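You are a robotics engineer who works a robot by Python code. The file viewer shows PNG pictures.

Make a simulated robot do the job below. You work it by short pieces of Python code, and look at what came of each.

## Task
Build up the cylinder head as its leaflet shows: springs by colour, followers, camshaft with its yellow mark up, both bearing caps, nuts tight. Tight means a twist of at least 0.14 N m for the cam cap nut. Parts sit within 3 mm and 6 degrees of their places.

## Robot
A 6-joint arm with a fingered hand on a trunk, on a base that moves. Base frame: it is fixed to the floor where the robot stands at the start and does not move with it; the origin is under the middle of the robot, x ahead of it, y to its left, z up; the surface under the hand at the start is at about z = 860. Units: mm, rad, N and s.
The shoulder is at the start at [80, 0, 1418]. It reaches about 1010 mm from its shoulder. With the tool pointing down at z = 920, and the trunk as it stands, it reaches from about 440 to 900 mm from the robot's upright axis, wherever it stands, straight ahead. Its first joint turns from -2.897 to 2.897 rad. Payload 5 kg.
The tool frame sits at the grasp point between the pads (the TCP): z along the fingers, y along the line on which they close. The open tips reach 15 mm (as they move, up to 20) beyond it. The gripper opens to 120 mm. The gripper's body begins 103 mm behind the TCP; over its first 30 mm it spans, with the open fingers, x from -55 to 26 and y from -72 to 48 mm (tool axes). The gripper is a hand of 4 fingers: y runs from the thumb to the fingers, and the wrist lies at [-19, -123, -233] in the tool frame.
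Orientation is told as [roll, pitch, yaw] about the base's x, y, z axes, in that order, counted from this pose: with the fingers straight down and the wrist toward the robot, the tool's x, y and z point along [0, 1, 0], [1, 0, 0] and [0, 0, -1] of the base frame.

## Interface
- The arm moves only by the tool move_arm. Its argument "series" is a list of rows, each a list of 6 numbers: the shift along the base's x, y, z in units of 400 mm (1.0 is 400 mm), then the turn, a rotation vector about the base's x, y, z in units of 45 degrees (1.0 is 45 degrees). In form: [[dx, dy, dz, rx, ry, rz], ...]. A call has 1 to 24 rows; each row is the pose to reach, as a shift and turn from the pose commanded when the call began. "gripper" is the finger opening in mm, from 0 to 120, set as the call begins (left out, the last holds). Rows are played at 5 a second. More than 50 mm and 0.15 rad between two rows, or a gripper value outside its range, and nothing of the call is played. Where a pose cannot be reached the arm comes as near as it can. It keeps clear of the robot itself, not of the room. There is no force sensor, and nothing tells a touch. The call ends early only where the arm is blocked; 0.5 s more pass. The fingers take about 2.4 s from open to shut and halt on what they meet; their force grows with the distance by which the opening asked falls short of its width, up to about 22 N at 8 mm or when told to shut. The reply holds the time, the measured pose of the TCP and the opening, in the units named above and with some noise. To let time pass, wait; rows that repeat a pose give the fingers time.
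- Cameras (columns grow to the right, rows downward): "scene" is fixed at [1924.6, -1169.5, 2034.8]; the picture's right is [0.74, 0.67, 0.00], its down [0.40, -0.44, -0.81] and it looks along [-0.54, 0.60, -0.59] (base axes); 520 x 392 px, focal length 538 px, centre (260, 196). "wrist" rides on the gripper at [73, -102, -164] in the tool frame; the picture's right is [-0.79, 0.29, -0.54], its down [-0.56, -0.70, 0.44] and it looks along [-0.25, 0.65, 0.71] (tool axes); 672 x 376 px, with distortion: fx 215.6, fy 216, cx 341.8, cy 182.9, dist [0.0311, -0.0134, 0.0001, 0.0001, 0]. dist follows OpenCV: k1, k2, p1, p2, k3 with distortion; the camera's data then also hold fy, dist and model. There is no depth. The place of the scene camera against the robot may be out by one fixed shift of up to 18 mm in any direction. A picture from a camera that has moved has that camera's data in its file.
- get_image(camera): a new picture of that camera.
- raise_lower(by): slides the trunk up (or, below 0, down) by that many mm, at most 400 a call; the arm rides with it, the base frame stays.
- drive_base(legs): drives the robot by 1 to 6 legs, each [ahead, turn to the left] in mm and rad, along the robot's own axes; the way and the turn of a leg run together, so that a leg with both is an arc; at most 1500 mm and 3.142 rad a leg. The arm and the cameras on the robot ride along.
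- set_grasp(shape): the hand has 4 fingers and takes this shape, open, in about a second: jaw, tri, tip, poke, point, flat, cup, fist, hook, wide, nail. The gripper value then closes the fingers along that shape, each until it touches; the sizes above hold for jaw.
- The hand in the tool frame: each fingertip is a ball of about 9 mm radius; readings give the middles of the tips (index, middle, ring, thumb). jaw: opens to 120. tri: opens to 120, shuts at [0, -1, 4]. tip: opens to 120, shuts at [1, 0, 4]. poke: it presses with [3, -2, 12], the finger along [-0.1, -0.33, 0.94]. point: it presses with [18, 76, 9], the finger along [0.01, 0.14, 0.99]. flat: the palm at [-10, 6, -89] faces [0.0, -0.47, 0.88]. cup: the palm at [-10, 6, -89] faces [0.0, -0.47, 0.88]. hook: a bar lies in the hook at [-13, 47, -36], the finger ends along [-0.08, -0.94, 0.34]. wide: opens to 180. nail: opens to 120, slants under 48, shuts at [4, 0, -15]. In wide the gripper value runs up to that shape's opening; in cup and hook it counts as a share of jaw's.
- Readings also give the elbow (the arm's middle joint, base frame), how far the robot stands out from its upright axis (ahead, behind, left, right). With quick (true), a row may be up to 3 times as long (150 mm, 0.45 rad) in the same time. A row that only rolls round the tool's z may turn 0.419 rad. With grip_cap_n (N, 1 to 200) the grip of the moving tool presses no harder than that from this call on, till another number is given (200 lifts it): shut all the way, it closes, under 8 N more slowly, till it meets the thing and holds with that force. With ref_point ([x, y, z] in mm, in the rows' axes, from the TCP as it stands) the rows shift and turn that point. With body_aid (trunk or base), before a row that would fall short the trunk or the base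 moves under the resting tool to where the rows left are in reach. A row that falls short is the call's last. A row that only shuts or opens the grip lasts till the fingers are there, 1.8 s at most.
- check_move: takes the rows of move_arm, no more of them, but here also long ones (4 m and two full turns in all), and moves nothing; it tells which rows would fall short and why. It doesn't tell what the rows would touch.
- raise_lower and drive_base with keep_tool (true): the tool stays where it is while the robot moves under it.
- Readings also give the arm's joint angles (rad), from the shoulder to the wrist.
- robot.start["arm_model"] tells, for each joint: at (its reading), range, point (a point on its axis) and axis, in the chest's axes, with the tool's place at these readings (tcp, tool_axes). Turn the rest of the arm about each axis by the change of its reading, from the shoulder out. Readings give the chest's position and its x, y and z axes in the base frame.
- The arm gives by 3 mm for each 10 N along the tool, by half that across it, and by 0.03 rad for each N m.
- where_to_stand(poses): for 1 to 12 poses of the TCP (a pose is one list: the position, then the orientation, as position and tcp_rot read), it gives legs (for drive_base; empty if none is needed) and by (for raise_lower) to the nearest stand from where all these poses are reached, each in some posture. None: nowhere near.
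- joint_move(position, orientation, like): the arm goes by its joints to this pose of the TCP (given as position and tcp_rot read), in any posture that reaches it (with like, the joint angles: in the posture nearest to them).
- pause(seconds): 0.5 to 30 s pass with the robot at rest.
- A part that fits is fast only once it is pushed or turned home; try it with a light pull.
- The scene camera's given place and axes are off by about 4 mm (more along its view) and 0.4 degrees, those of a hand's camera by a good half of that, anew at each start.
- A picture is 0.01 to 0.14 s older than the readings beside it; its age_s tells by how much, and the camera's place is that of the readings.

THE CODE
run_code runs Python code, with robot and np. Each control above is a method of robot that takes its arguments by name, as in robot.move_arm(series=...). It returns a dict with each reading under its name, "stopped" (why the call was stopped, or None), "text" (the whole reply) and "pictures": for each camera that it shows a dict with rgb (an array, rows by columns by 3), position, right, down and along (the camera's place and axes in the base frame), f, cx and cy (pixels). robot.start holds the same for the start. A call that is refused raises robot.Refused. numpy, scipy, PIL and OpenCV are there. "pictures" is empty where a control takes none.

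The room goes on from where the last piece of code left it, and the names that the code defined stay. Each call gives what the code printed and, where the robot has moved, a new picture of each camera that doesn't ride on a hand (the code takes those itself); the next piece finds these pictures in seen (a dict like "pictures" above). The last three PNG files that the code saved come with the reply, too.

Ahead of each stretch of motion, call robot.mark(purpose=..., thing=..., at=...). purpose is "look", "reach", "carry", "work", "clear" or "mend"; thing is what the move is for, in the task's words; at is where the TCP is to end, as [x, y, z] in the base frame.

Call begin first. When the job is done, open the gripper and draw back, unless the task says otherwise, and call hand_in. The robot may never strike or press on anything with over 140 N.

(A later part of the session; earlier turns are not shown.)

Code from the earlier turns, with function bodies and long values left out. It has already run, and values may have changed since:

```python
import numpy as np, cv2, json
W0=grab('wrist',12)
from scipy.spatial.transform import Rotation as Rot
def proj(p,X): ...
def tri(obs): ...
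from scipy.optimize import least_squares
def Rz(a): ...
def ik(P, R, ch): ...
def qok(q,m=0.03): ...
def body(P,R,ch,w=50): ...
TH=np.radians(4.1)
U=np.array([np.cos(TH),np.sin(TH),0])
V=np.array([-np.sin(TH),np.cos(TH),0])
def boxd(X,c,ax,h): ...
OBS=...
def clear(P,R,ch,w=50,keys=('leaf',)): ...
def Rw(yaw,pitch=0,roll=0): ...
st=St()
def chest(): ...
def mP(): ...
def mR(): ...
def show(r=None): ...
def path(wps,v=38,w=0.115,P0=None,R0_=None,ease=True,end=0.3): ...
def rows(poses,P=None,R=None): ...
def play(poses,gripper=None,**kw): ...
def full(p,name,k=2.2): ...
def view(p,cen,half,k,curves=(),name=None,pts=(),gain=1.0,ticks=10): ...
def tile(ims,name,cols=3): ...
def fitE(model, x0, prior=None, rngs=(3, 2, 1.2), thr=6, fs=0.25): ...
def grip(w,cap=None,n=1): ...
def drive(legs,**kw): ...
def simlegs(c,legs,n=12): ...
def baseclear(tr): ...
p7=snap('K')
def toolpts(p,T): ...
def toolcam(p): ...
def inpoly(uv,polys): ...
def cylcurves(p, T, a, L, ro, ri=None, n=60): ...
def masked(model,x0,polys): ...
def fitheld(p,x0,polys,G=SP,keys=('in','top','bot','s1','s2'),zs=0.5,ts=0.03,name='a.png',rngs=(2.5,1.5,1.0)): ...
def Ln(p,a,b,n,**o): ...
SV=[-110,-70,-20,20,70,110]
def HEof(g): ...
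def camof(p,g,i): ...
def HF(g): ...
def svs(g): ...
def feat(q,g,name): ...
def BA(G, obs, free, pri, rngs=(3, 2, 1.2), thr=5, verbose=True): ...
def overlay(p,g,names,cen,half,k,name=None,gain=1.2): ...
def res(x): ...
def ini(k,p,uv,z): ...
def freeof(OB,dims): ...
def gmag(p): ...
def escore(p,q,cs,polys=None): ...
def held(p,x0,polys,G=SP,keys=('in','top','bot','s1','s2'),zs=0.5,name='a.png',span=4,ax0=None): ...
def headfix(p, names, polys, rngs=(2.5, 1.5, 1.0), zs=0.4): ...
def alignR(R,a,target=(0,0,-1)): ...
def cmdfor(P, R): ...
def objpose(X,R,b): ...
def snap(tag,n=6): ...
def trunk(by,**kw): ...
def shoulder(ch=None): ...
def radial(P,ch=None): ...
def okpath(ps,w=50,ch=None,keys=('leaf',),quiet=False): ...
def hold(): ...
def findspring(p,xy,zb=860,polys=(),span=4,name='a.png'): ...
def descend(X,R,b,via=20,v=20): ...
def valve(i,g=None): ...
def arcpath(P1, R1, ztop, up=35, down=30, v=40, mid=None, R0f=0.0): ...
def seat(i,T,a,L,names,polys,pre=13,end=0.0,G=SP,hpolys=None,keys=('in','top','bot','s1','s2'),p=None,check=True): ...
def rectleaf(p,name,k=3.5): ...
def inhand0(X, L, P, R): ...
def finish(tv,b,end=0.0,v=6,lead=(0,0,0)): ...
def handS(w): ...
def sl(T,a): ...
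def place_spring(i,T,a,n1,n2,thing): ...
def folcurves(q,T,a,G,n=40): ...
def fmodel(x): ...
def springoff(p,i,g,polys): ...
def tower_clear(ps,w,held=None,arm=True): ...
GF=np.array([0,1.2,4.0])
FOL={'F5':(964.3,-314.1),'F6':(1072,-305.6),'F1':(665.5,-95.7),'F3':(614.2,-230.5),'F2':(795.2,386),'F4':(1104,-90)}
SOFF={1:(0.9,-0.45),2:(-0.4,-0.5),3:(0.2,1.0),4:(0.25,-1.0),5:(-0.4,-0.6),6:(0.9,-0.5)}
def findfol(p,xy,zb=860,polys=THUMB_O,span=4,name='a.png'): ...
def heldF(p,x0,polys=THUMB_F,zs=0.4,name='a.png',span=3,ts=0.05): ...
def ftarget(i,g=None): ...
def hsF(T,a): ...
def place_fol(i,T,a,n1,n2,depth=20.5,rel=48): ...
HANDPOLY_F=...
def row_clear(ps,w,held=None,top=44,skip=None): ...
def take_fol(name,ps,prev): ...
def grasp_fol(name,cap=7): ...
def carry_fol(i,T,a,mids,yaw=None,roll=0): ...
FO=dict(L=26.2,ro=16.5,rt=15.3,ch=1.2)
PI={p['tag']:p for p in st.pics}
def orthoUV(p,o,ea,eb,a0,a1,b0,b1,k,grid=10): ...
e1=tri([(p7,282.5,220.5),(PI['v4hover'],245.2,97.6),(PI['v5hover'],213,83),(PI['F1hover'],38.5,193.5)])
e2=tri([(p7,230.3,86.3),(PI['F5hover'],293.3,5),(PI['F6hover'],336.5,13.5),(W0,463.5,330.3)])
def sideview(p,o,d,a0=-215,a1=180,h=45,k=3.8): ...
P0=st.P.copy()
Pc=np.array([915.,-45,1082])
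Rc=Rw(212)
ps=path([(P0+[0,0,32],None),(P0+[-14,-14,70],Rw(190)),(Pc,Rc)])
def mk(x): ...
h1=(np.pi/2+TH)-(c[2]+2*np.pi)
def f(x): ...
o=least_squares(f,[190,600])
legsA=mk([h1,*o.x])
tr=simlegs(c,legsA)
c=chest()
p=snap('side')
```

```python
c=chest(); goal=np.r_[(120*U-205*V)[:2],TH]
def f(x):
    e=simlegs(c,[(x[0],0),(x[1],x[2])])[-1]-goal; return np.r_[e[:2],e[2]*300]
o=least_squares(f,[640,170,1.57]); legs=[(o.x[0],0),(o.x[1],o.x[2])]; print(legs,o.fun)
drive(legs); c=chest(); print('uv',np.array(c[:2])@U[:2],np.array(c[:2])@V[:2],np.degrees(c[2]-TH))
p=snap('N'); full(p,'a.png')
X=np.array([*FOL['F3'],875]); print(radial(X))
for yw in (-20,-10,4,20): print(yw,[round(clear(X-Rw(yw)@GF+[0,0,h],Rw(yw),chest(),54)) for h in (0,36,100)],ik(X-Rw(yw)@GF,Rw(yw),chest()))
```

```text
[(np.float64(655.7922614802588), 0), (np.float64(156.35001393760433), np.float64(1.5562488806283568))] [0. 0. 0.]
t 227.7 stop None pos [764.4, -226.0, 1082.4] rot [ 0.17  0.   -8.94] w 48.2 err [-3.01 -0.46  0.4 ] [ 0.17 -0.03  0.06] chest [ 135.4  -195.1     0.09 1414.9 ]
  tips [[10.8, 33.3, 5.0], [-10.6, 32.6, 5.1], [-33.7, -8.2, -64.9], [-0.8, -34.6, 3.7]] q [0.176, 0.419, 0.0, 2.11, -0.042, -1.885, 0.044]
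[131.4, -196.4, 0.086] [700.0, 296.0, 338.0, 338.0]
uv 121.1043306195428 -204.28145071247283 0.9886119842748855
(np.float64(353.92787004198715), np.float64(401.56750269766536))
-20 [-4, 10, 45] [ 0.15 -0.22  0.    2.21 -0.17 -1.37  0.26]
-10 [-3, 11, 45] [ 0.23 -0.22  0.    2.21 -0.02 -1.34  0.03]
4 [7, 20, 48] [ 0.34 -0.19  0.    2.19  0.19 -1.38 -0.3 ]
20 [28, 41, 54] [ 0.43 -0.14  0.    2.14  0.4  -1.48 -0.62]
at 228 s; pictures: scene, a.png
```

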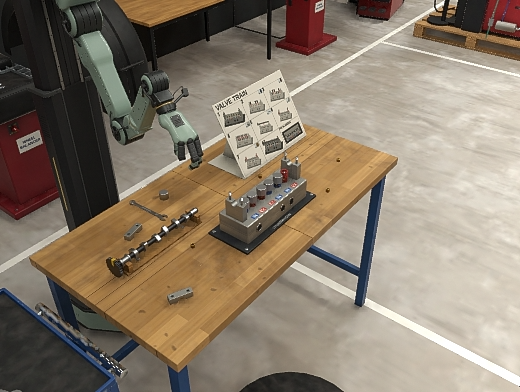

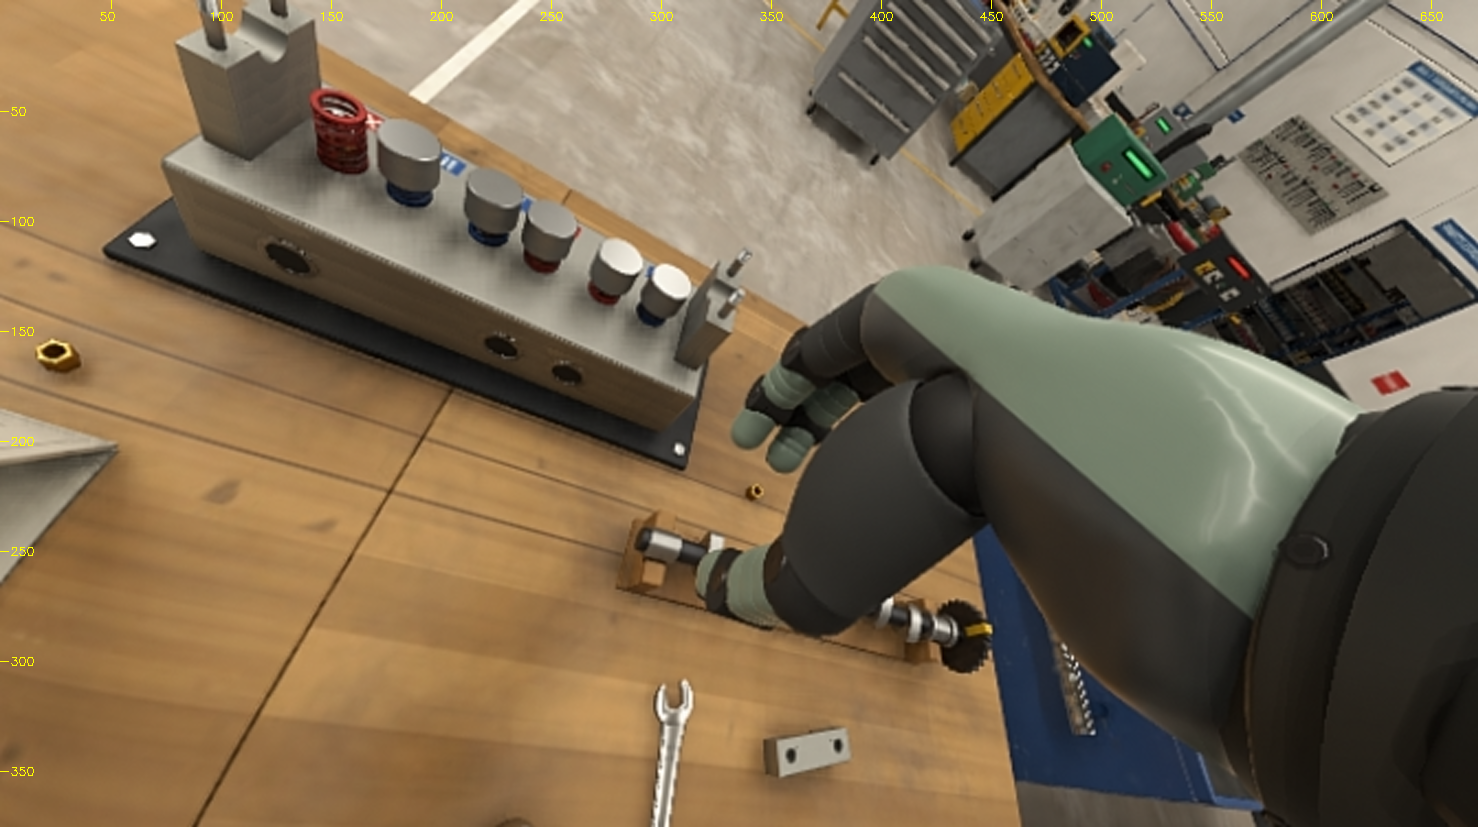

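```python
def clear(P,R,ch,w=50,keys=('leaf',)):
    q,S=body(P,R,ch,w)
    if not qok(q): return -999
    c=min((boxd(S[:,:3],*OBS[k])-S[:,3]).min() for k in keys)
    l=(S[3:13,:3]-[ch[0],ch[1],0])@Rz(ch[2]); cs=(l[:,0]-S[3:13,3]).min()
    return min(c,cs+50)
Rb=Rw(14); Ph=X-Rb@GF+[0,0,36]
ps=path([((670,-228,1000),Rw(6)),(Ph+[3,0,25],Rb),(Ph,Rb)])
print(robot.check_move(series=rows(ps+[(X-Rb@GF,Rb)]))['text'][:300])
take_fol('F3',ps,0); T,a=grasp_fol('F3')
```

```text
every row is in reach
fingertips at the last pose, as now bent (base frame): [[640.0, -212.0, 875.0], [645.0, -233.0, 874.0], [611.0, -265.0, 944.0], [577.0, -240.0, 877.0]]
[127, 137, 156, 175, 185, 202, 217, 220, 220] [199, 218, 242, 261, 266, 266]
rows 9 clear 58 q4min 2.13 q6min -1.88 maxdq 0.1
t 229.9 stop None pos [609.5, -230.0, 916.7] rot [ 0.06  0.   14.04] w 53.2 err [-3.54  0.79  1.7 ] [0.06 0.01 0.04] chest [ 135.2  -195.3     0.09 1414.9 ]
  tips [[11.2, 36.0, 4.9], [-11.6, 36.2, 5.4], [-33.7, -8.2, -64.9], [0.2, -37.0, 3.0]] q [0.4, -0.134, 0.0, 2.246, 0.325, -1.545, -0.468]
follower [ 615.47 -229.97] shift [1.27 0.53] 0.16 78
t 231.1 stop None pos [616.6, -230.6, 878.3] rot [ 0.11  0.   13.98] w 53.2 err [-1.24  0.46  1.  ] [ 0.11  0.03 -0.02] chest [ 135.3  -195.3     0.09 1414.9 ]
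  tips [[11.2, 36.0, 4.9], [-11.6, 36.2, 5.4], [-33.7, -8.2, -64.9], [0.2, -37.0, 3.0]] q [0.394, -0.155, 0.0, 2.147, 0.326, -1.429, -0.503]
t 232.6 stop None pos [616.5, -230.6, 878.7] rot [ 0.06 -0.06 13.98] w 25.2 err [-1.34  0.46  1.4 ] [ 0.07 -0.04 -0.02] chest [ 135.3  -195.4     0.09 1414.9 ]
  tips [[11.8, 20.0, 4.9], [-10.9, 19.7, 5.2], [-32.7, -7.7, -66.6], [0.0, -26.4, 3.8]] q [0.394, -0.155, 0.0, 2.149, 0.325, -1.429, -0.503]
held top [ 0.53 -1.32 -7.51] bottom [ 0.68 -0.95 18.68] tilt deg [0.33 0.82] res 0.088 96
at 233 s; pictures: scene, b.png, a.png, c.png
```

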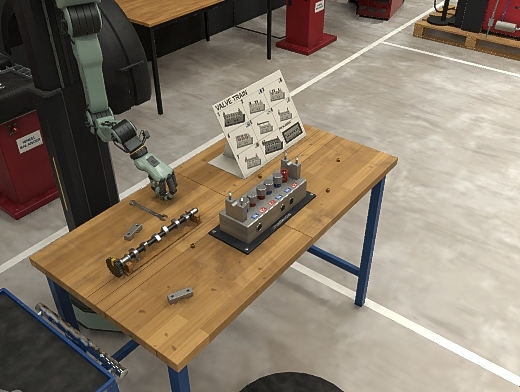

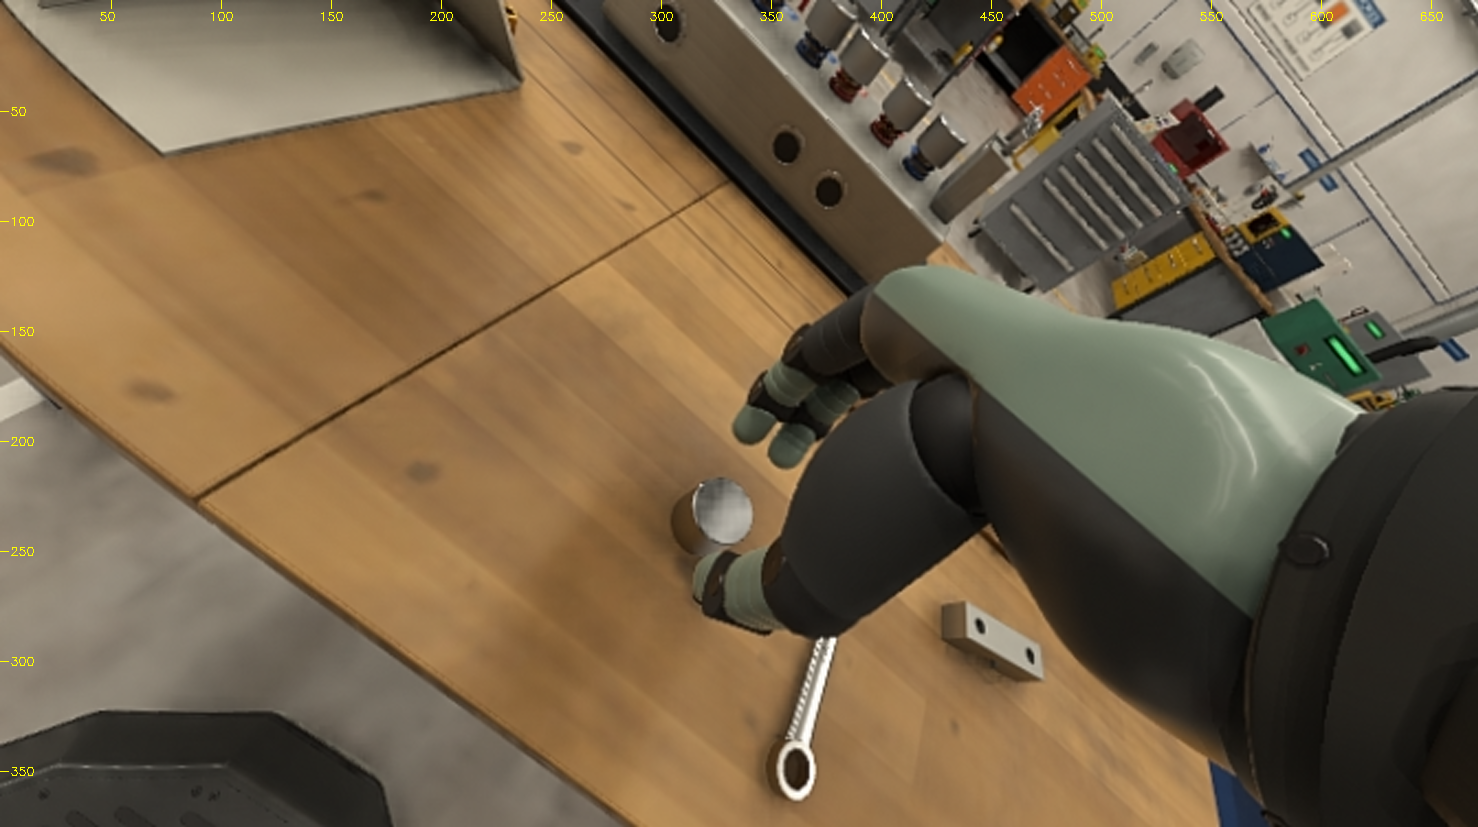

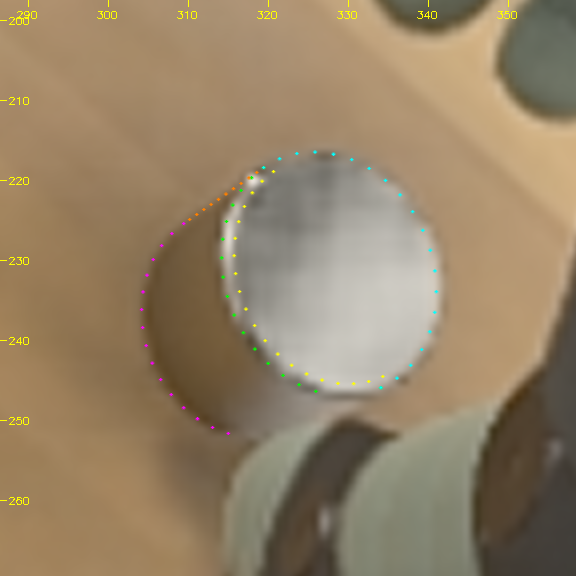

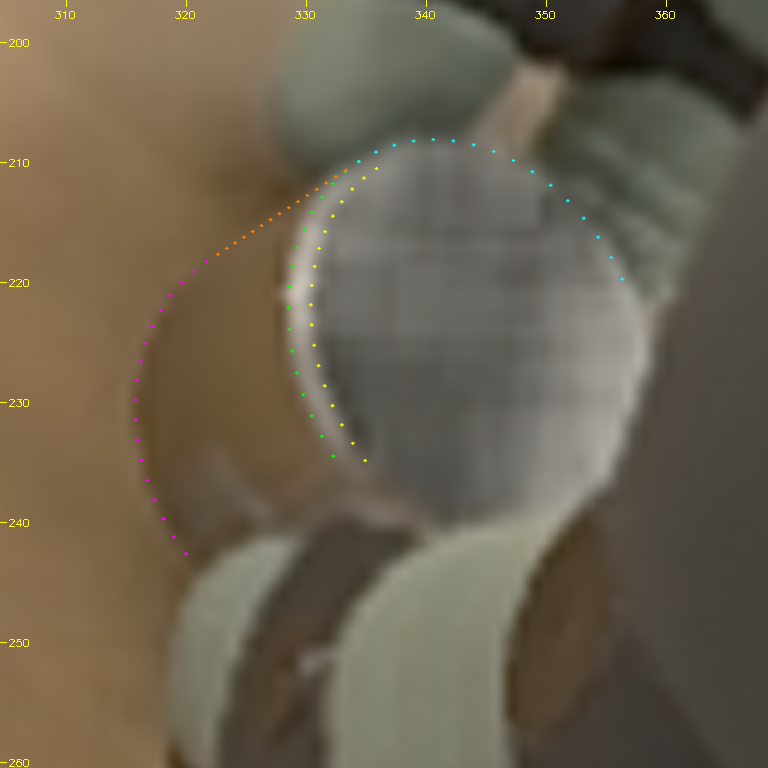

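```python
_feat0=feat
def boxedges(q,H,a0,a1,b0,b1,z0,z1,which='all',n=6):
    # visible edges of a box in the head frame
    c=np.array(q['position']); o=H(0,0,0); la=(c-o)@(H(1,0,0)-o); lb=(c-o)@(H(0,1,0)-o); out=[]
    fa={a0:la<a0,a1:la>a1}; fb={b0:lb<b0,b1:lb>b1}
    for a in (a0,a1):
        for b in (b0,b1):
            if fa[a] or fb[b]: out.append(Ln(q,H(a,b,z0),H(a,b,z1),n))
    for a in (a0,a1):
        if fa[a]: out.append(Ln(q,H(a,b0,z0),H(a,b1,z0),n))
    for b in (b0,b1):
        if fb[b]: out.append(Ln(q,H(a0,b,z0),H(a1,b,z0),n//2+1))
    return out
def feat(q,g,name):
    H=HF(g); k=name[0]
    if k=='W':
        sg=-1 if name[1]=='-' else 1; a0,a1=sorted((sg*g['ta0'],sg*g['ta1']))
        q2=dict(q); q2['position']=q.get('vis',q['position']); es=boxedges(q2,H,a0,a1,-g['tb'],g['tb'],0,g['ht']); return [(q,*e[1:]) for e in es]
    if k=='P':   # a seated spring
        i=int(name[1]); cv=cylcurves(q,H(SV[i-1],0,40)+[*SOFF[i],0],[0,0,-1],40,13,9.47,n=40); return [(q,*cv[j],{}) for j in (('bot',) if name[2:]=='b' else ('in','top','bot'))]
    return _feat0(q,g,name)
T,a=carry_fol(6,T,a,lambda P0,P1,R1:[(P0+[3,0,35],None),((730,-140,990),Rw(10)),((860,5,1040),Rw(5)),(P1+[-26,-5,13],R1)],yaw=4.0)
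p=st.pics[-1]; g=headfix(p,['T+','W+','S+-','S++','P6b'],[HANDPOLY_F],rngs=(3,2,1.2),zs=0.7); overlay(p,g,['T+','W+','S+-','S++','P6b'],(300,235),(75,65),8,'b.png');
```

```text
[223, 219, 201, 178, 155, 135, 119, 109, 100, 90, 84, 61, 36, 20, 14, 12] [269, 266, 244, 217, 190, 164, 141, 122, 105, 91, 79, 60, 40, 24, 13, 8]
rows 16 clear 42 q4min 1.15 q6min -1.68 maxdq 0.18
t 236.3 stop None pos [946.1, 47.6, 1020.3] rot [-0.06  0.92  4.35] w 24.7 err [-2.47  0.61 -0.07] [0.34 0.07 0.33] chest [ 135.6  -195.1     0.09 1414.9 ]
  tips [[11.9, 18.8, 5.2], [-10.9, 19.7, 5.2], [-33.5, -5.5, -77.3], [0.2, -24.6, 3.3]] q [-0.239, 0.806, 0.0, 1.157, -0.152, -1.351, 0.237]
held top [ 0.03 -0.33 -7.52] bottom [ 0.36 -0.64 18.68] tilt deg [ 0.73 -0.68] res 0.088 92
res [('f6hover', 137, 0.18)]
head [952.08, -61.25, 945.65, 3.9]
at 236 s; pictures: scene, c.png, a.png, b.png
```

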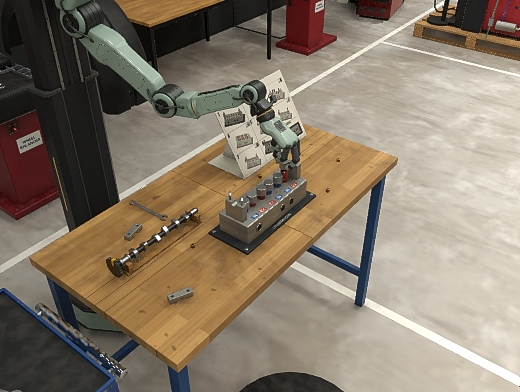

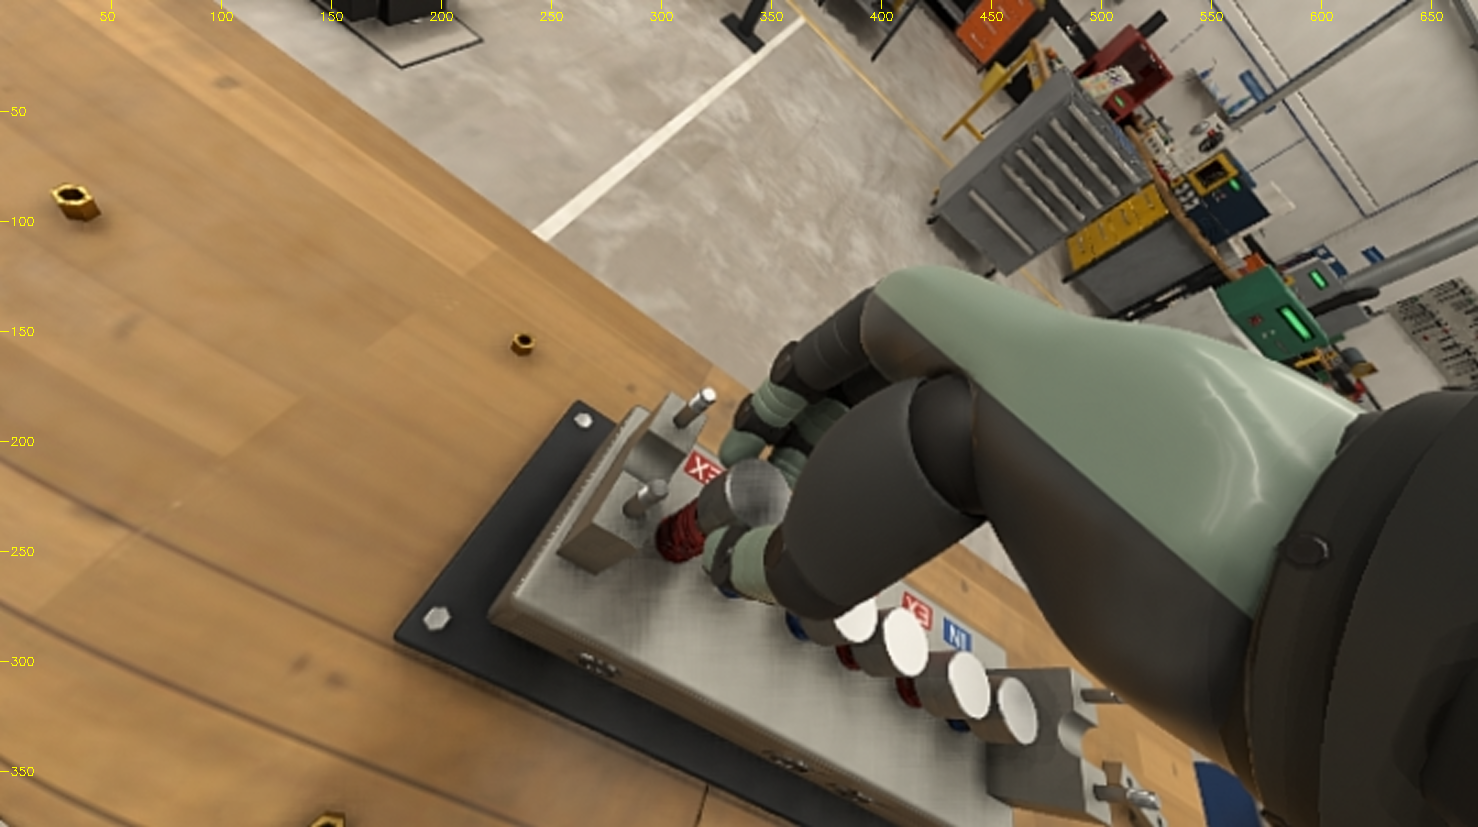

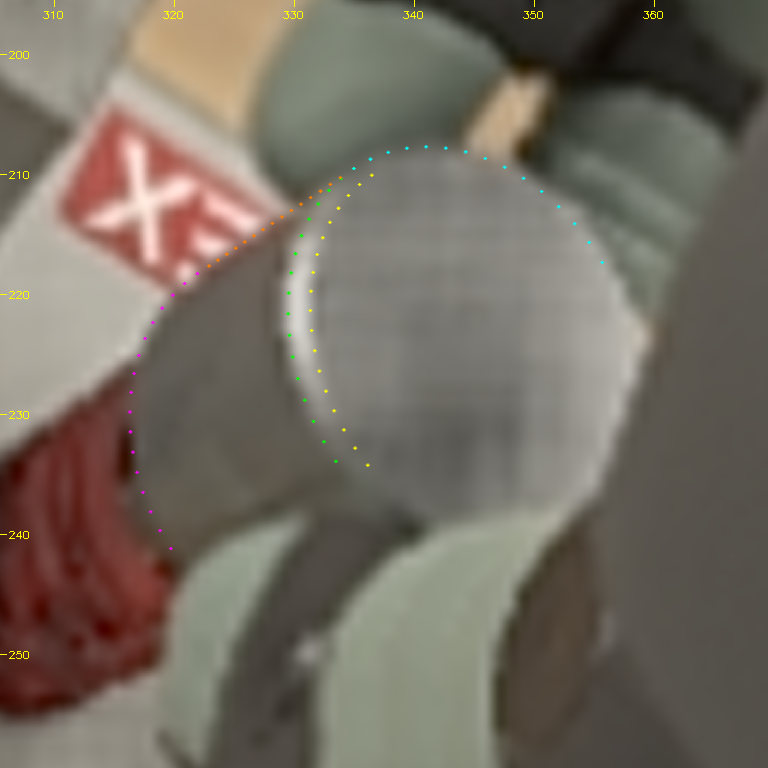

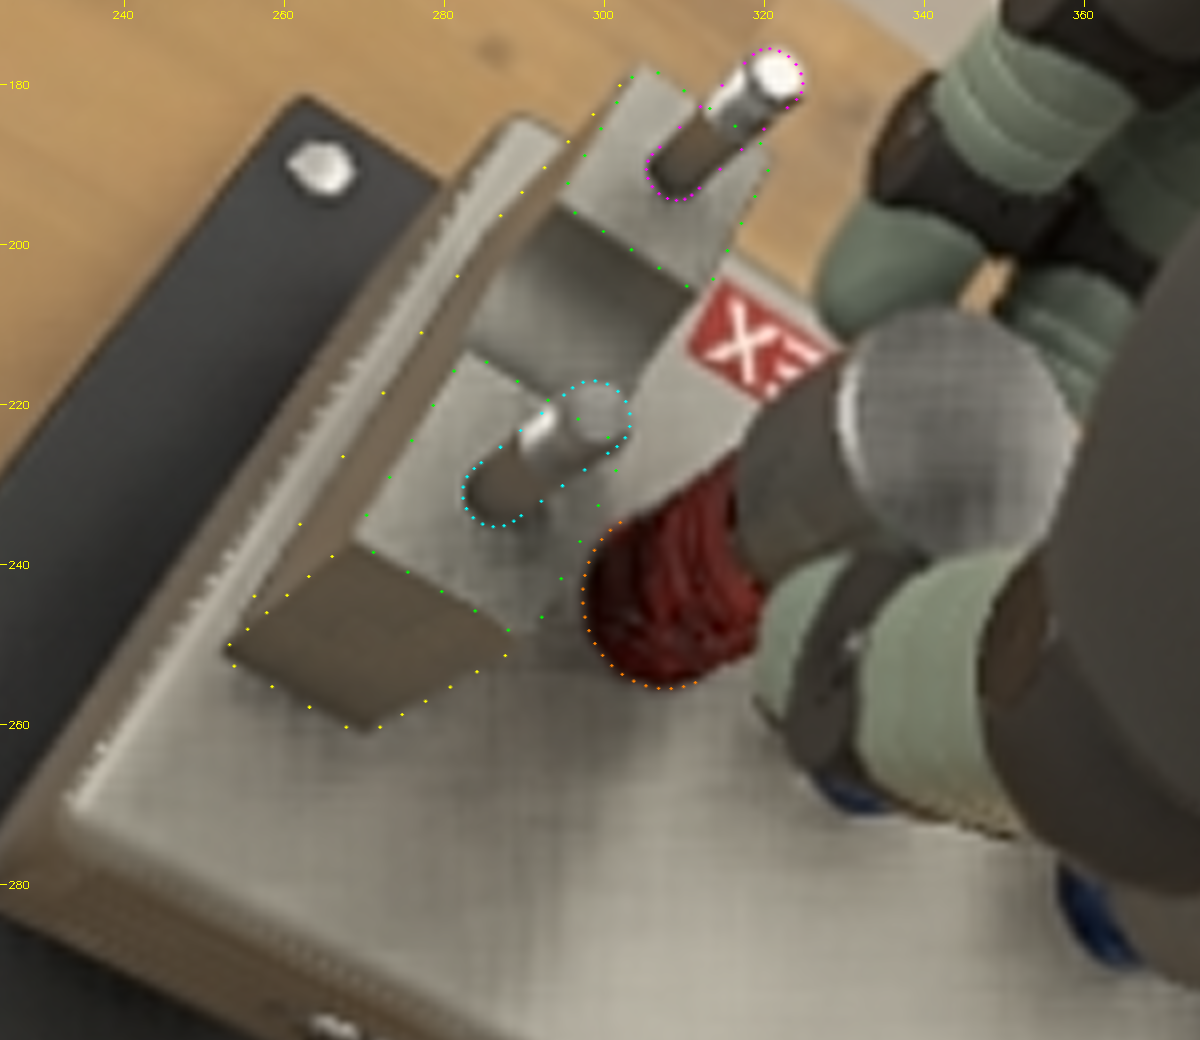

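```python
def place_fol(i,T,a,n1,n2,depth=20.5,rel=48):
    p=st.pics[-1]; g=headfix(p,n1,[HANDPOLY_F],zs=0.7); tv=ftarget(i,g); b=T+a*FO['L']; Rg=alignR(mR(),a); d=mP()+mR()@b-tv; print('off at hover',d)
    play(path([objpose(tv+[0,0,4],Rg,b)],v=7))
    p=snap(f'f{i}low'); T,a,im=heldF(p,sl(T,a),span=1,name=None); b=T+a*FO['L']
    g=headfix(p,n2,[HANDPOLY_F],zs=0.7); tv=ftarget(i,g); d=mP()+mR()@b-tv; print('by picture',d)
    if np.hypot(*d[:2])>3.5: return False
    finish(tv,b,-depth,v=7); p=snap(f'f{i}down'); T1,a1,im=heldF(p,sl(T,a),span=2)
    g=headfix(p,n2,[HANDPOLY_F],zs=1.0); d=mP()+mR()@(T1+a1*FO['L'])-ftarget(i,g); print('true off',d)
    if abs(d[2]+depth)>3 or np.linalg.norm(T1-T)>2: return False
    robot.mark(purpose='clear',thing='follower',at=[float(v) for v in st.P+[0,0,60]])
    grip(rel); p=snap(f'f{i}rel'); view(p,st.P,60,7,[],'b.png',gain=1.3); return True
print(place_fol(6,T,a,['T+','W+','S+-','S++','P6b'],['T+','W+','S+-','S++'],depth=21))
```

```text
res [('f6hover', 134, 0.19)]
head [952.08, -61.25, 945.66, 3.9]
off at hover [-0.37 -0.12 15.98]
held top [ 0.02 -0.68 -7.53] bottom [ 0.51 -0.9  18.67] tilt deg [ 1.08 -0.49] res 0.095 95
res [('f6low', 114, 0.18)]
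head [952.68, -60.13, 945.81, 3.94]
by picture [-1.17 -1.39  4.91]
t 239.1 stop None pos [947.6, 48.4, 983.2] rot [-0.86 -0.52  4.01] w 24.4 err [-1.98 -0.28  0.7 ] [ 0.2   0.23 -0.01] chest [ 135.5  -195.2     0.09 1414.9 ]
  tips [[10.7, 19.0, 5.0], [-10.8, 19.1, 5.2], [-33.5, -5.5, -77.3], [1.3, -25.3, 2.7]] q [-0.246, 0.766, 0.0, 1.11, -0.182, -1.25, 0.262]
held top [ 0.17 -0.33 -7.54] bottom [ 0.42 -0.84 18.65] tilt deg [ 0.54 -1.12] res 0.099 91
res [('f6down', 92, 0.17)]
head [953.18, -60.34, 946.35, 3.97]
true off [  0.45  -0.41 -21.81]
True
at 241 s; pictures: scene, a.png, b.png
```

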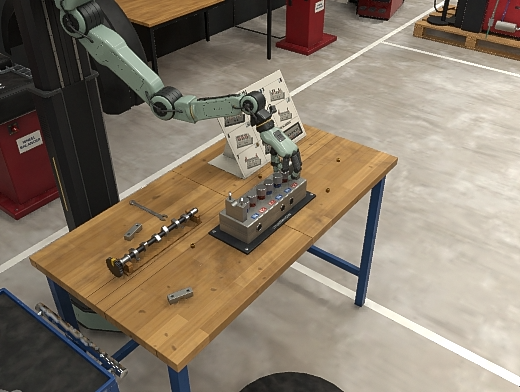

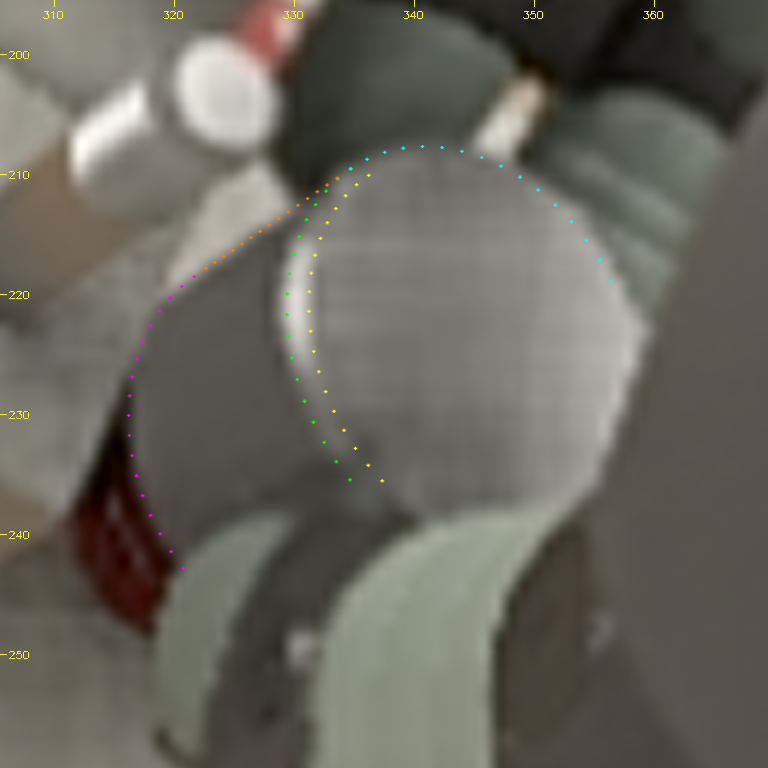

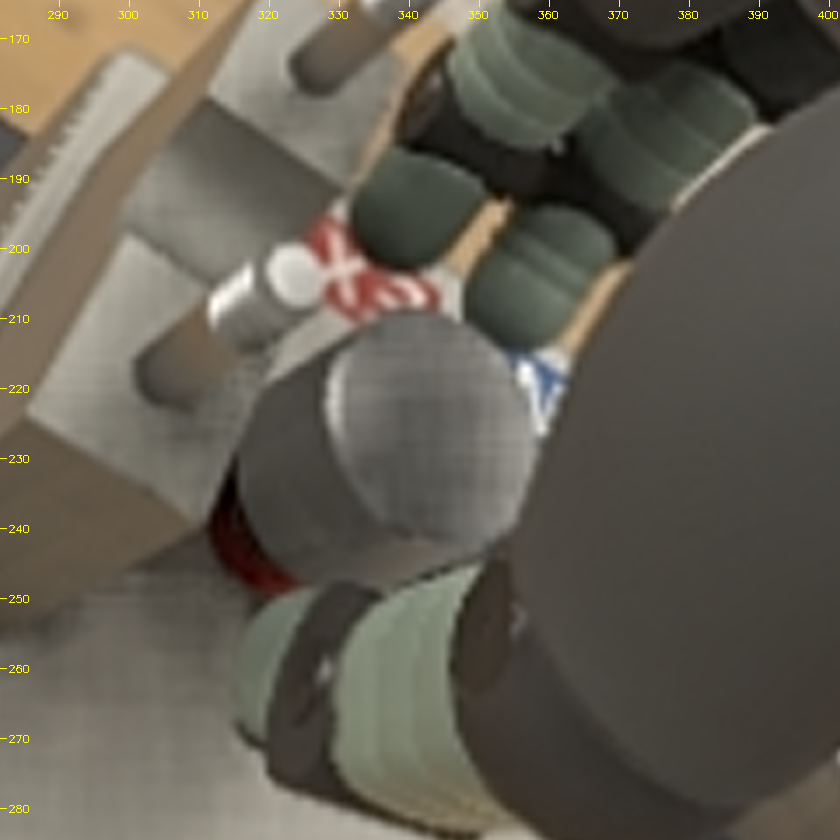

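```python
PI={p['tag']:p for p in st.pics}
CM=dict(rc=8.6,lw=6.,rj=10.5,jl=12.,c0=12.5,c1=16.5,cr=14.5,end=166.,ss0=-184.,ss1=-192.,sr=31.,mw=3.5,m0=10.,m1=33.,mt=1.)
def camframe(x):
    R=Rz(np.radians(x[3]))@Rot.from_euler('xy',np.radians([x[4],0])).as_matrix()@Rot.from_euler('y',np.radians(x[5])).as_matrix(); return np.array(x[:3]),R   # columns: across, along, mark
def camcurves(q,o,R,M,parts):
    d=R[:,1]; sc=(np.array(q['position'])-o)@d; out={}
    def cyl(s0,s1,r,n=24): return cylcurves(q,o+s0*d,d,s1-s0,r,n=n)
    gaps=[(-150+M['c1'],-110-M['lw'])]+[(SV[i]+M['lw'],SV[i+1]-M['lw']) for i in range(5)]+[(110+M['lw'],150-M['jl'])]
    for i,(s0,s1) in enumerate(gaps):
        if f'g{i}' not in parts: continue
        # leave out the stretch that the nearer lobe hides
        D=np.linalg.norm(np.cross(np.array(q['position'])-o,d)); sg=parts[f'g{i}']; m=(s0+s1)/2; hid=min(abs(sg-m)/D*14,(s1-s0)*0.6)
        c=cyl(s0+(hid if sg<m else 0),s1-(hid if sg>m else 0),M['rc'],24); out[f'g{i}a']=c['s1']; out[f'g{i}b']=c['s2']
        c=cyl(s0,s1,M['rc'],16)
        if sg>s0+10: out[f'g{i}f']=c['near']
        if sg<s1-10 and i<6: out[f'g{i}e']=c['bot']
    if 'j+' in parts:
        c=cyl(150-M['jl'],150+M['jl'],M['rj'],24); out['j+a']=c['s1']; out['j+b']=c['s2']; out['j+n']=c['near']; out['j+e']=c['bot']
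    if 'j-' in parts:
        c=cyl(-150-M['c0'],-150+M['c0'],M['rj'],24); out['j-n']=c['near']
        for nm,s0,s1 in (('ci',-150+M['c0'],-150+M['c1']),('co',-150-M['c1'],-150-M['c0'])):
            c=cyl(s0,s1,M['cr'],20); out[nm+'n']=c['near']; out[nm+'e']=c['bot']
    if 'mark' in parts:
        P=lambda a,s,r:o+R@[a,s,r]; s0=M['ss0']+M['mt']; s1=M['ss1']-M['mt']; w=M['mw']; yl=dict(chan=lambda im:(im[...,0]+im[...,1])/2-im[...,2])
        for j,(A,B) in enumerate([(P(-w,s0,M['m0']),P(-w,s0,M['m1'])),(P(w,s0,M['m0']),P(w,s0,M['m1'])),(P(-w,s0,M['m0']),P(w,s0,M['m0'])),(P(-w,s1,M['m1']),P(w,s1,M['m1'])),(P(-w,s0,M['m1']),P(-w,s1,M['m1'])),(P(w,s0,M['m1']),P(w,s1,M['m1']))]):
            l=Ln(q,A,B,7 if j<2 else 3); out[f'm{j}']=(l[1],l[2],yl)
    return [(q,v[0],v[1],v[2] if len(v)>2 else {}) for v in out.values()]
def campart(q,o,R,names): 
    sc=(np.array(q['position'])-o)@R[:,1]; return {n:sc for n in names}
ALLG=[f'g{i}' for i in range(7)]
x0=np.array([807.3,-403.2,904.2,4.1,0,0]); o,R=camframe(x0)
VW=[('v1hover',ALLG+['j+','j-']),('K',ALLG+['j+','j-','mark']),('B1up',ALLG+['j+','j-','mark']),('F5hover',ALLG[:4]+['j-','mark']),('F6hover',ALLG[:4]+['j-','mark']),('N',['g0','g6','j+','j-','mark']),('v2hover',ALLG+['j+']),('start',ALLG[:6]+['j-','mark'])]
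PT_=[campart(PI[t],o,R,n) for t,n in VW]; DK=['rc','lw','rj','jl','c0','c1','cr','ss0','mw','m0','m1']
def mod(x):
    M=dict(CM); M.update(zip(DK,x[6:6+len(DK)])); M['ss1']=M['ss0']-8; out=[]
    for j,(t,n) in enumerate(VW):
        o,R=camframe(x[:6]); out+=camcurves(PI[t],o+x[6+len(DK)+3*j:9+len(DK)+3*j],R,M,PT_[j])
    return out
xx=np.r_[x0,[CM[k] for k in DK],np.zeros(3*len(VW))]
mm=masked(mod,xx,[HANDPOLY_F,[(314,250),(380,245),(380,290),(340,290),(314,275)]])
x,e,n=fitE(mm,xx,prior=lambda x:np.r_[np.repeat(x[6+len(DK):]*0.1,6),(x[6:6+len(DK)]-xx[6:6+len(DK)])*0.1],rngs=(2,1.4,1.0))
print(x[:6],dict(zip(DK,x[6:6+len(DK)].round(2).tolist())),e,n); print(x[6+len(DK):].reshape(-1,3))
cs=mm(x); XC=x[:6].copy()
tile([view(PI[t],c,h,k,[cc[1] for cc in cs if cc[0] is PI[t]],gain=1.2) for t,c,h,k in (('F5hover',(315,60),(55,60),7),('N',(425,285),(40,40),10))],'a.png',2)
view(PI['v1hover'],(205,85),(115,85),6.5,[cc[1] for cc in cs if cc[0] is PI['v1hover']],'b.png');
```

```text
[ 808.46 -402.07  903.76    3.97    0.03    6.01] {'rc': 8.64, 'lw': 4.6, 'rj': 9.05, 'jl': 12.06, 'c0': 14.21, 'c1': 14.37, 'cr': 14.67, 'ss0': -182.31, 'mw': 4.54, 'm0': 11.14, 'm1': 32.79} 0.11879627180090746 1379
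[[ 1.02 -0.08  0.34]
 [-1.27  0.66 -0.08]
 [-0.94 -1.19  0.5 ]
 [ 2.29  0.3  -0.33]
 [ 5.04  1.22 -0.92]
 [-2.53  0.57  1.32]
 [ 0.95 -0.17 -1.38]
 [-0.99 -1.96  0.44]]
at 241 s; pictures: a.png, b.png
```

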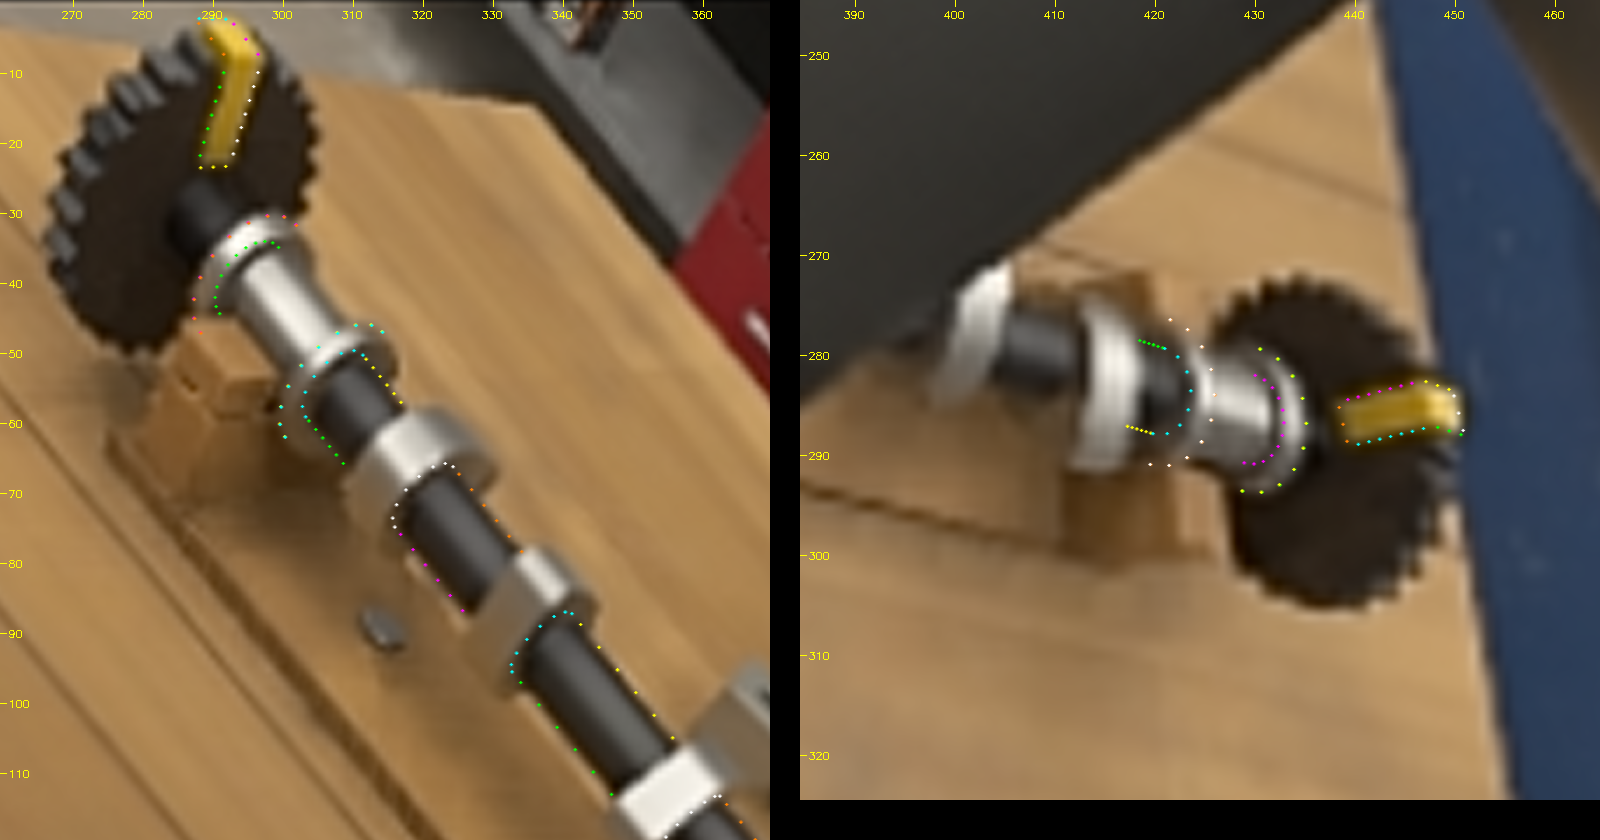

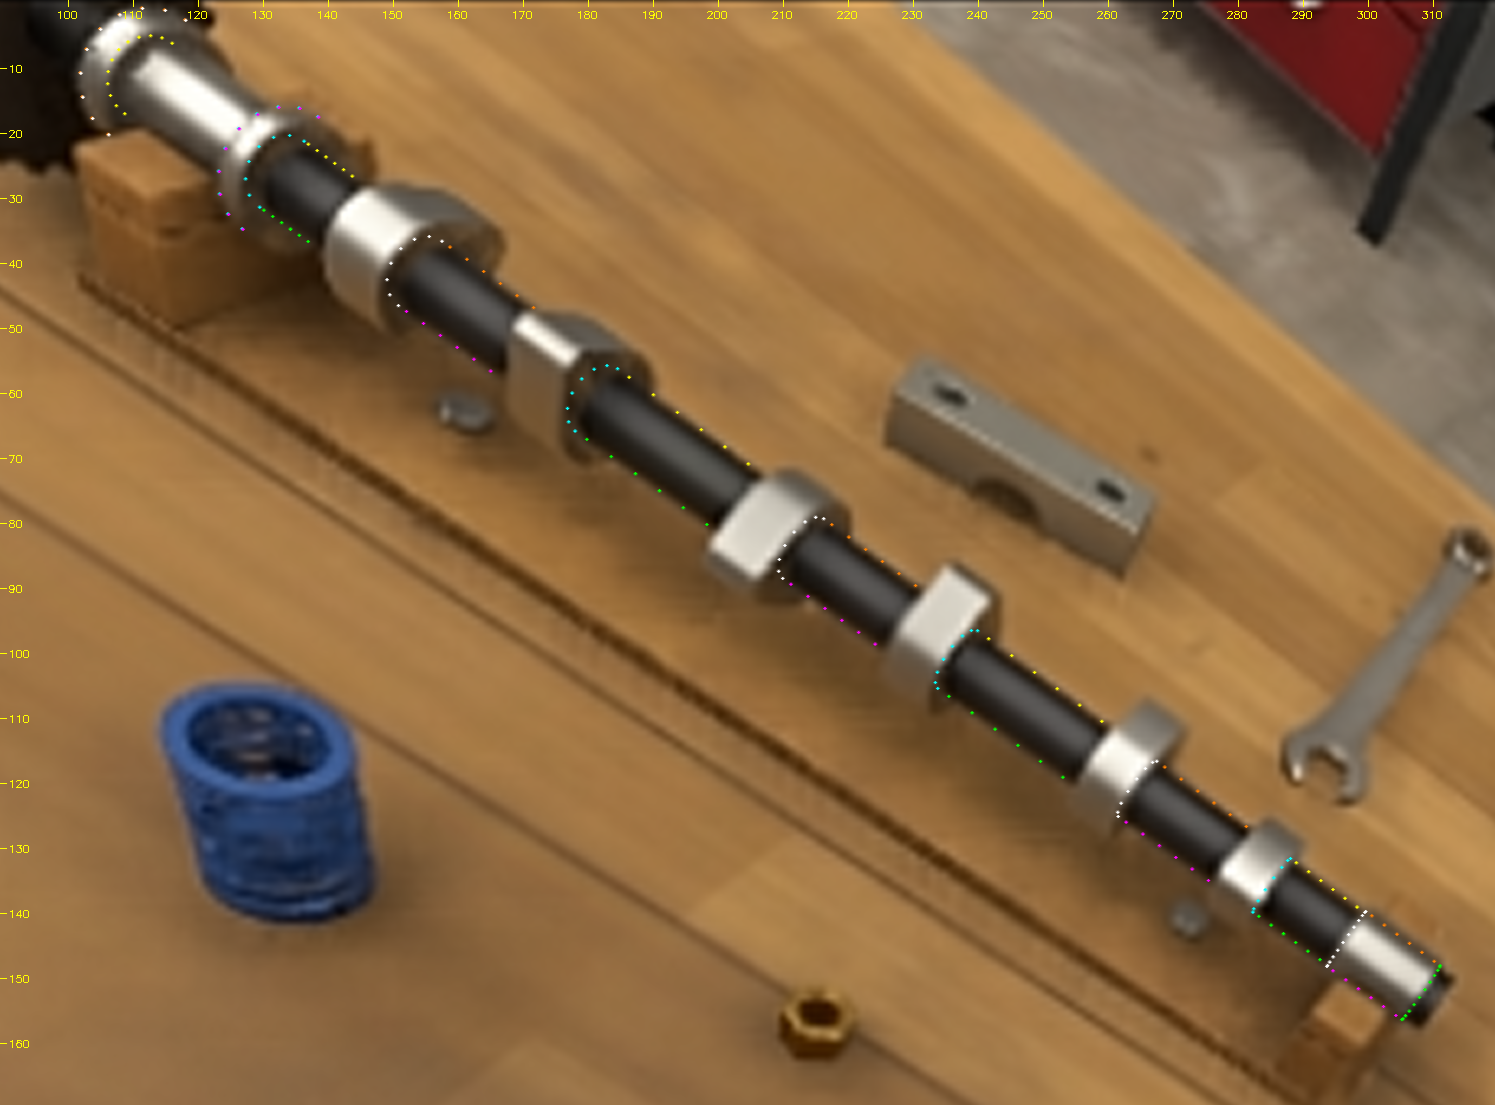

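```python
def camsil(q,o,R,M,gaps,mark=False,journal=False):
    parts={g:(np.array(q['position'])-o)@R[:,1] for g in gaps}; d=R[:,1]; sc=(np.array(q['position'])-o)@d; out=[]
    GP=[(-150+17,-116)]+[(SV[i]+6,SV[i+1]-6) for i in range(5)]+[(116,138)]
    D=np.linalg.norm(np.cross(np.array(q['position'])-o,d))
    for i in gaps:
        s0,s1=GP[i]; m=(s0+s1)/2; sl_=(sc-m)/D
        lo=s0+(max(0,-sl_)*14)+1; hi=s1-(max(0,sl_)*14)-1
        lo+=max(0,sl_)*10*0; 
        if hi-lo<4: continue
        c=cylcurves(q,o+lo*d,d,hi-lo,M['rc'],n=int(max(12,min(32,hi-lo)))); out+=[(q,*c['s1'],{}),(q,*c['s2'],{})]
    if journal:
        c=cylcurves(q,o+138*d,d,24,M['rj'],n=20); out+=[(q,*c[k],{}) for k in ('near','bot','s1','s2')]
    if mark: out+=camcurves(q,o,R,M,{'mark':0})
    return out
VW=[('K',[0,1,2,3,4,5,6],1,1),('B1up',[1,2,3,4,5,6],1,1),('F5hover',[0,1,2,3],1,0),('F6hover',[0,1,2,3],1,0),('N',[0,1,6],1,1),('start',[1,2,3,4,5],1,0),('v1hover',[0,1,2,3,4,5,6],0,1),('f1hover',[0,1,2,3,4,5,6],0,1)]
DK=['rc','rj','ss0','mw','m0','m1']
def mod(x):
    M=dict(CM); M.update(zip(DK,x[6:12])); M['ss1']=M['ss0']-8; out=[]
    for j,(t,gp,mk_,jo) in enumerate(VW):
        o,R=camframe(x[:6]); cs=camsil(PI[t],camframe(x0)[0],camframe(x0)[1],CM,gp) ; out+=camsil(PI[t],o+x[12+3*j:15+3*j],R,M,gp,mk_,jo)
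    return out
class Fix:
    pass
def camsil(q,o,R,M,gaps,mark=False,journal=False,ref=None):
    d=R[:,1]; oref=o if ref is None else ref; sc=(np.array(q['position'])-oref)@V; D=np.linalg.norm(np.cross(np.array(q['position'])-oref,V)); out=[]
    GP=[(-150+17,-116)]+[(SV[i]+6,SV[i+1]-6) for i in range(5)]+[(116,138)]
    for i in gaps:
        s0,s1=GP[i]; m=(s0+s1)/2; t=(sc-m)/D; lo=s0+abs(t)*(12 if t<0 else 9)+1; hi=s1-abs(t)*(12 if t>0 else 9)-1
        if hi-lo<3: continue
        c=cylcurves(q,o+lo*d,d,hi-lo,M['rc'],n=24); out+=[(q,*c['s1'],{}),(q,*c['s2'],{})]
    if journal:
        c=cylcurves(q,o+138*d,d,24,M['rj'],n=20); out+=[(q,*c[k],{}) for k in ('near','bot','s1','s2')]
    if mark: out+=camcurves(q,o,R,M,{'mark':0})
    return out
x0=np.array([807.6,-402.5,904,4.0,0,3.]); 
def mod(x):
    M=dict(CM); M.update(zip(DK,x[6:12])); M['ss1']=M['ss0']-8; out=[]; o,R=camframe(x[:6])
    for j,(t,gp,mk_,jo) in enumerate(VW): out+=camsil(PI[t],o+x[12+3*j:15+3*j],R,M,gp,mk_,jo,ref=x0[:3])
    return out
xx=np.r_[x0,[8.2,10.,-183,4.2,11,33],np.zeros(3*len(VW))]
mm=masked(mod,xx,[HANDPOLY_F,[(314,250),(380,245),(380,290),(340,290),(314,275)]])
x,e,n=fitE(mm,xx,prior=lambda x:np.r_[np.repeat(x[12:]*0.1,10),(x[6:12]-xx[6:12])*0.1],rngs=(2,1.4,1.0))
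print(x[:6],dict(zip(DK,x[6:12].round(2).tolist())),e,n); print(x[12:].reshape(-1,3).round(1).tolist())
cs=mm(x); o,R=camframe(x[:6])
tile([view(PI[t],o+R@[0,-150,8],32,9,[cc[1] for cc in cs if cc[0] is PI[t]],gain=1.2) for t,_,_,_ in VW[:6]],'a.png',3)
```

```text
[ 807.24 -402.33  901.55    3.91    0.03    6.35] {'rc': 8.74, 'rj': 10.49, 'ss0': -184.78, 'mw': 4.57, 'm0': 11.64, 'm1': 33.37} 0.08895562163689996 901
[[-1.3, 0.7, -0.4], [0.7, -0.1, 0.6], [0.2, 0.1, -0.3], [0.5, 0.2, -1.4], [-0.4, 0.4, 0.7], [0.3, -0.5, 1.3], [-0.3, -0.2, -0.0], [0.1, -0.7, -0.5]]
at 241 s; pictures: a.png
```

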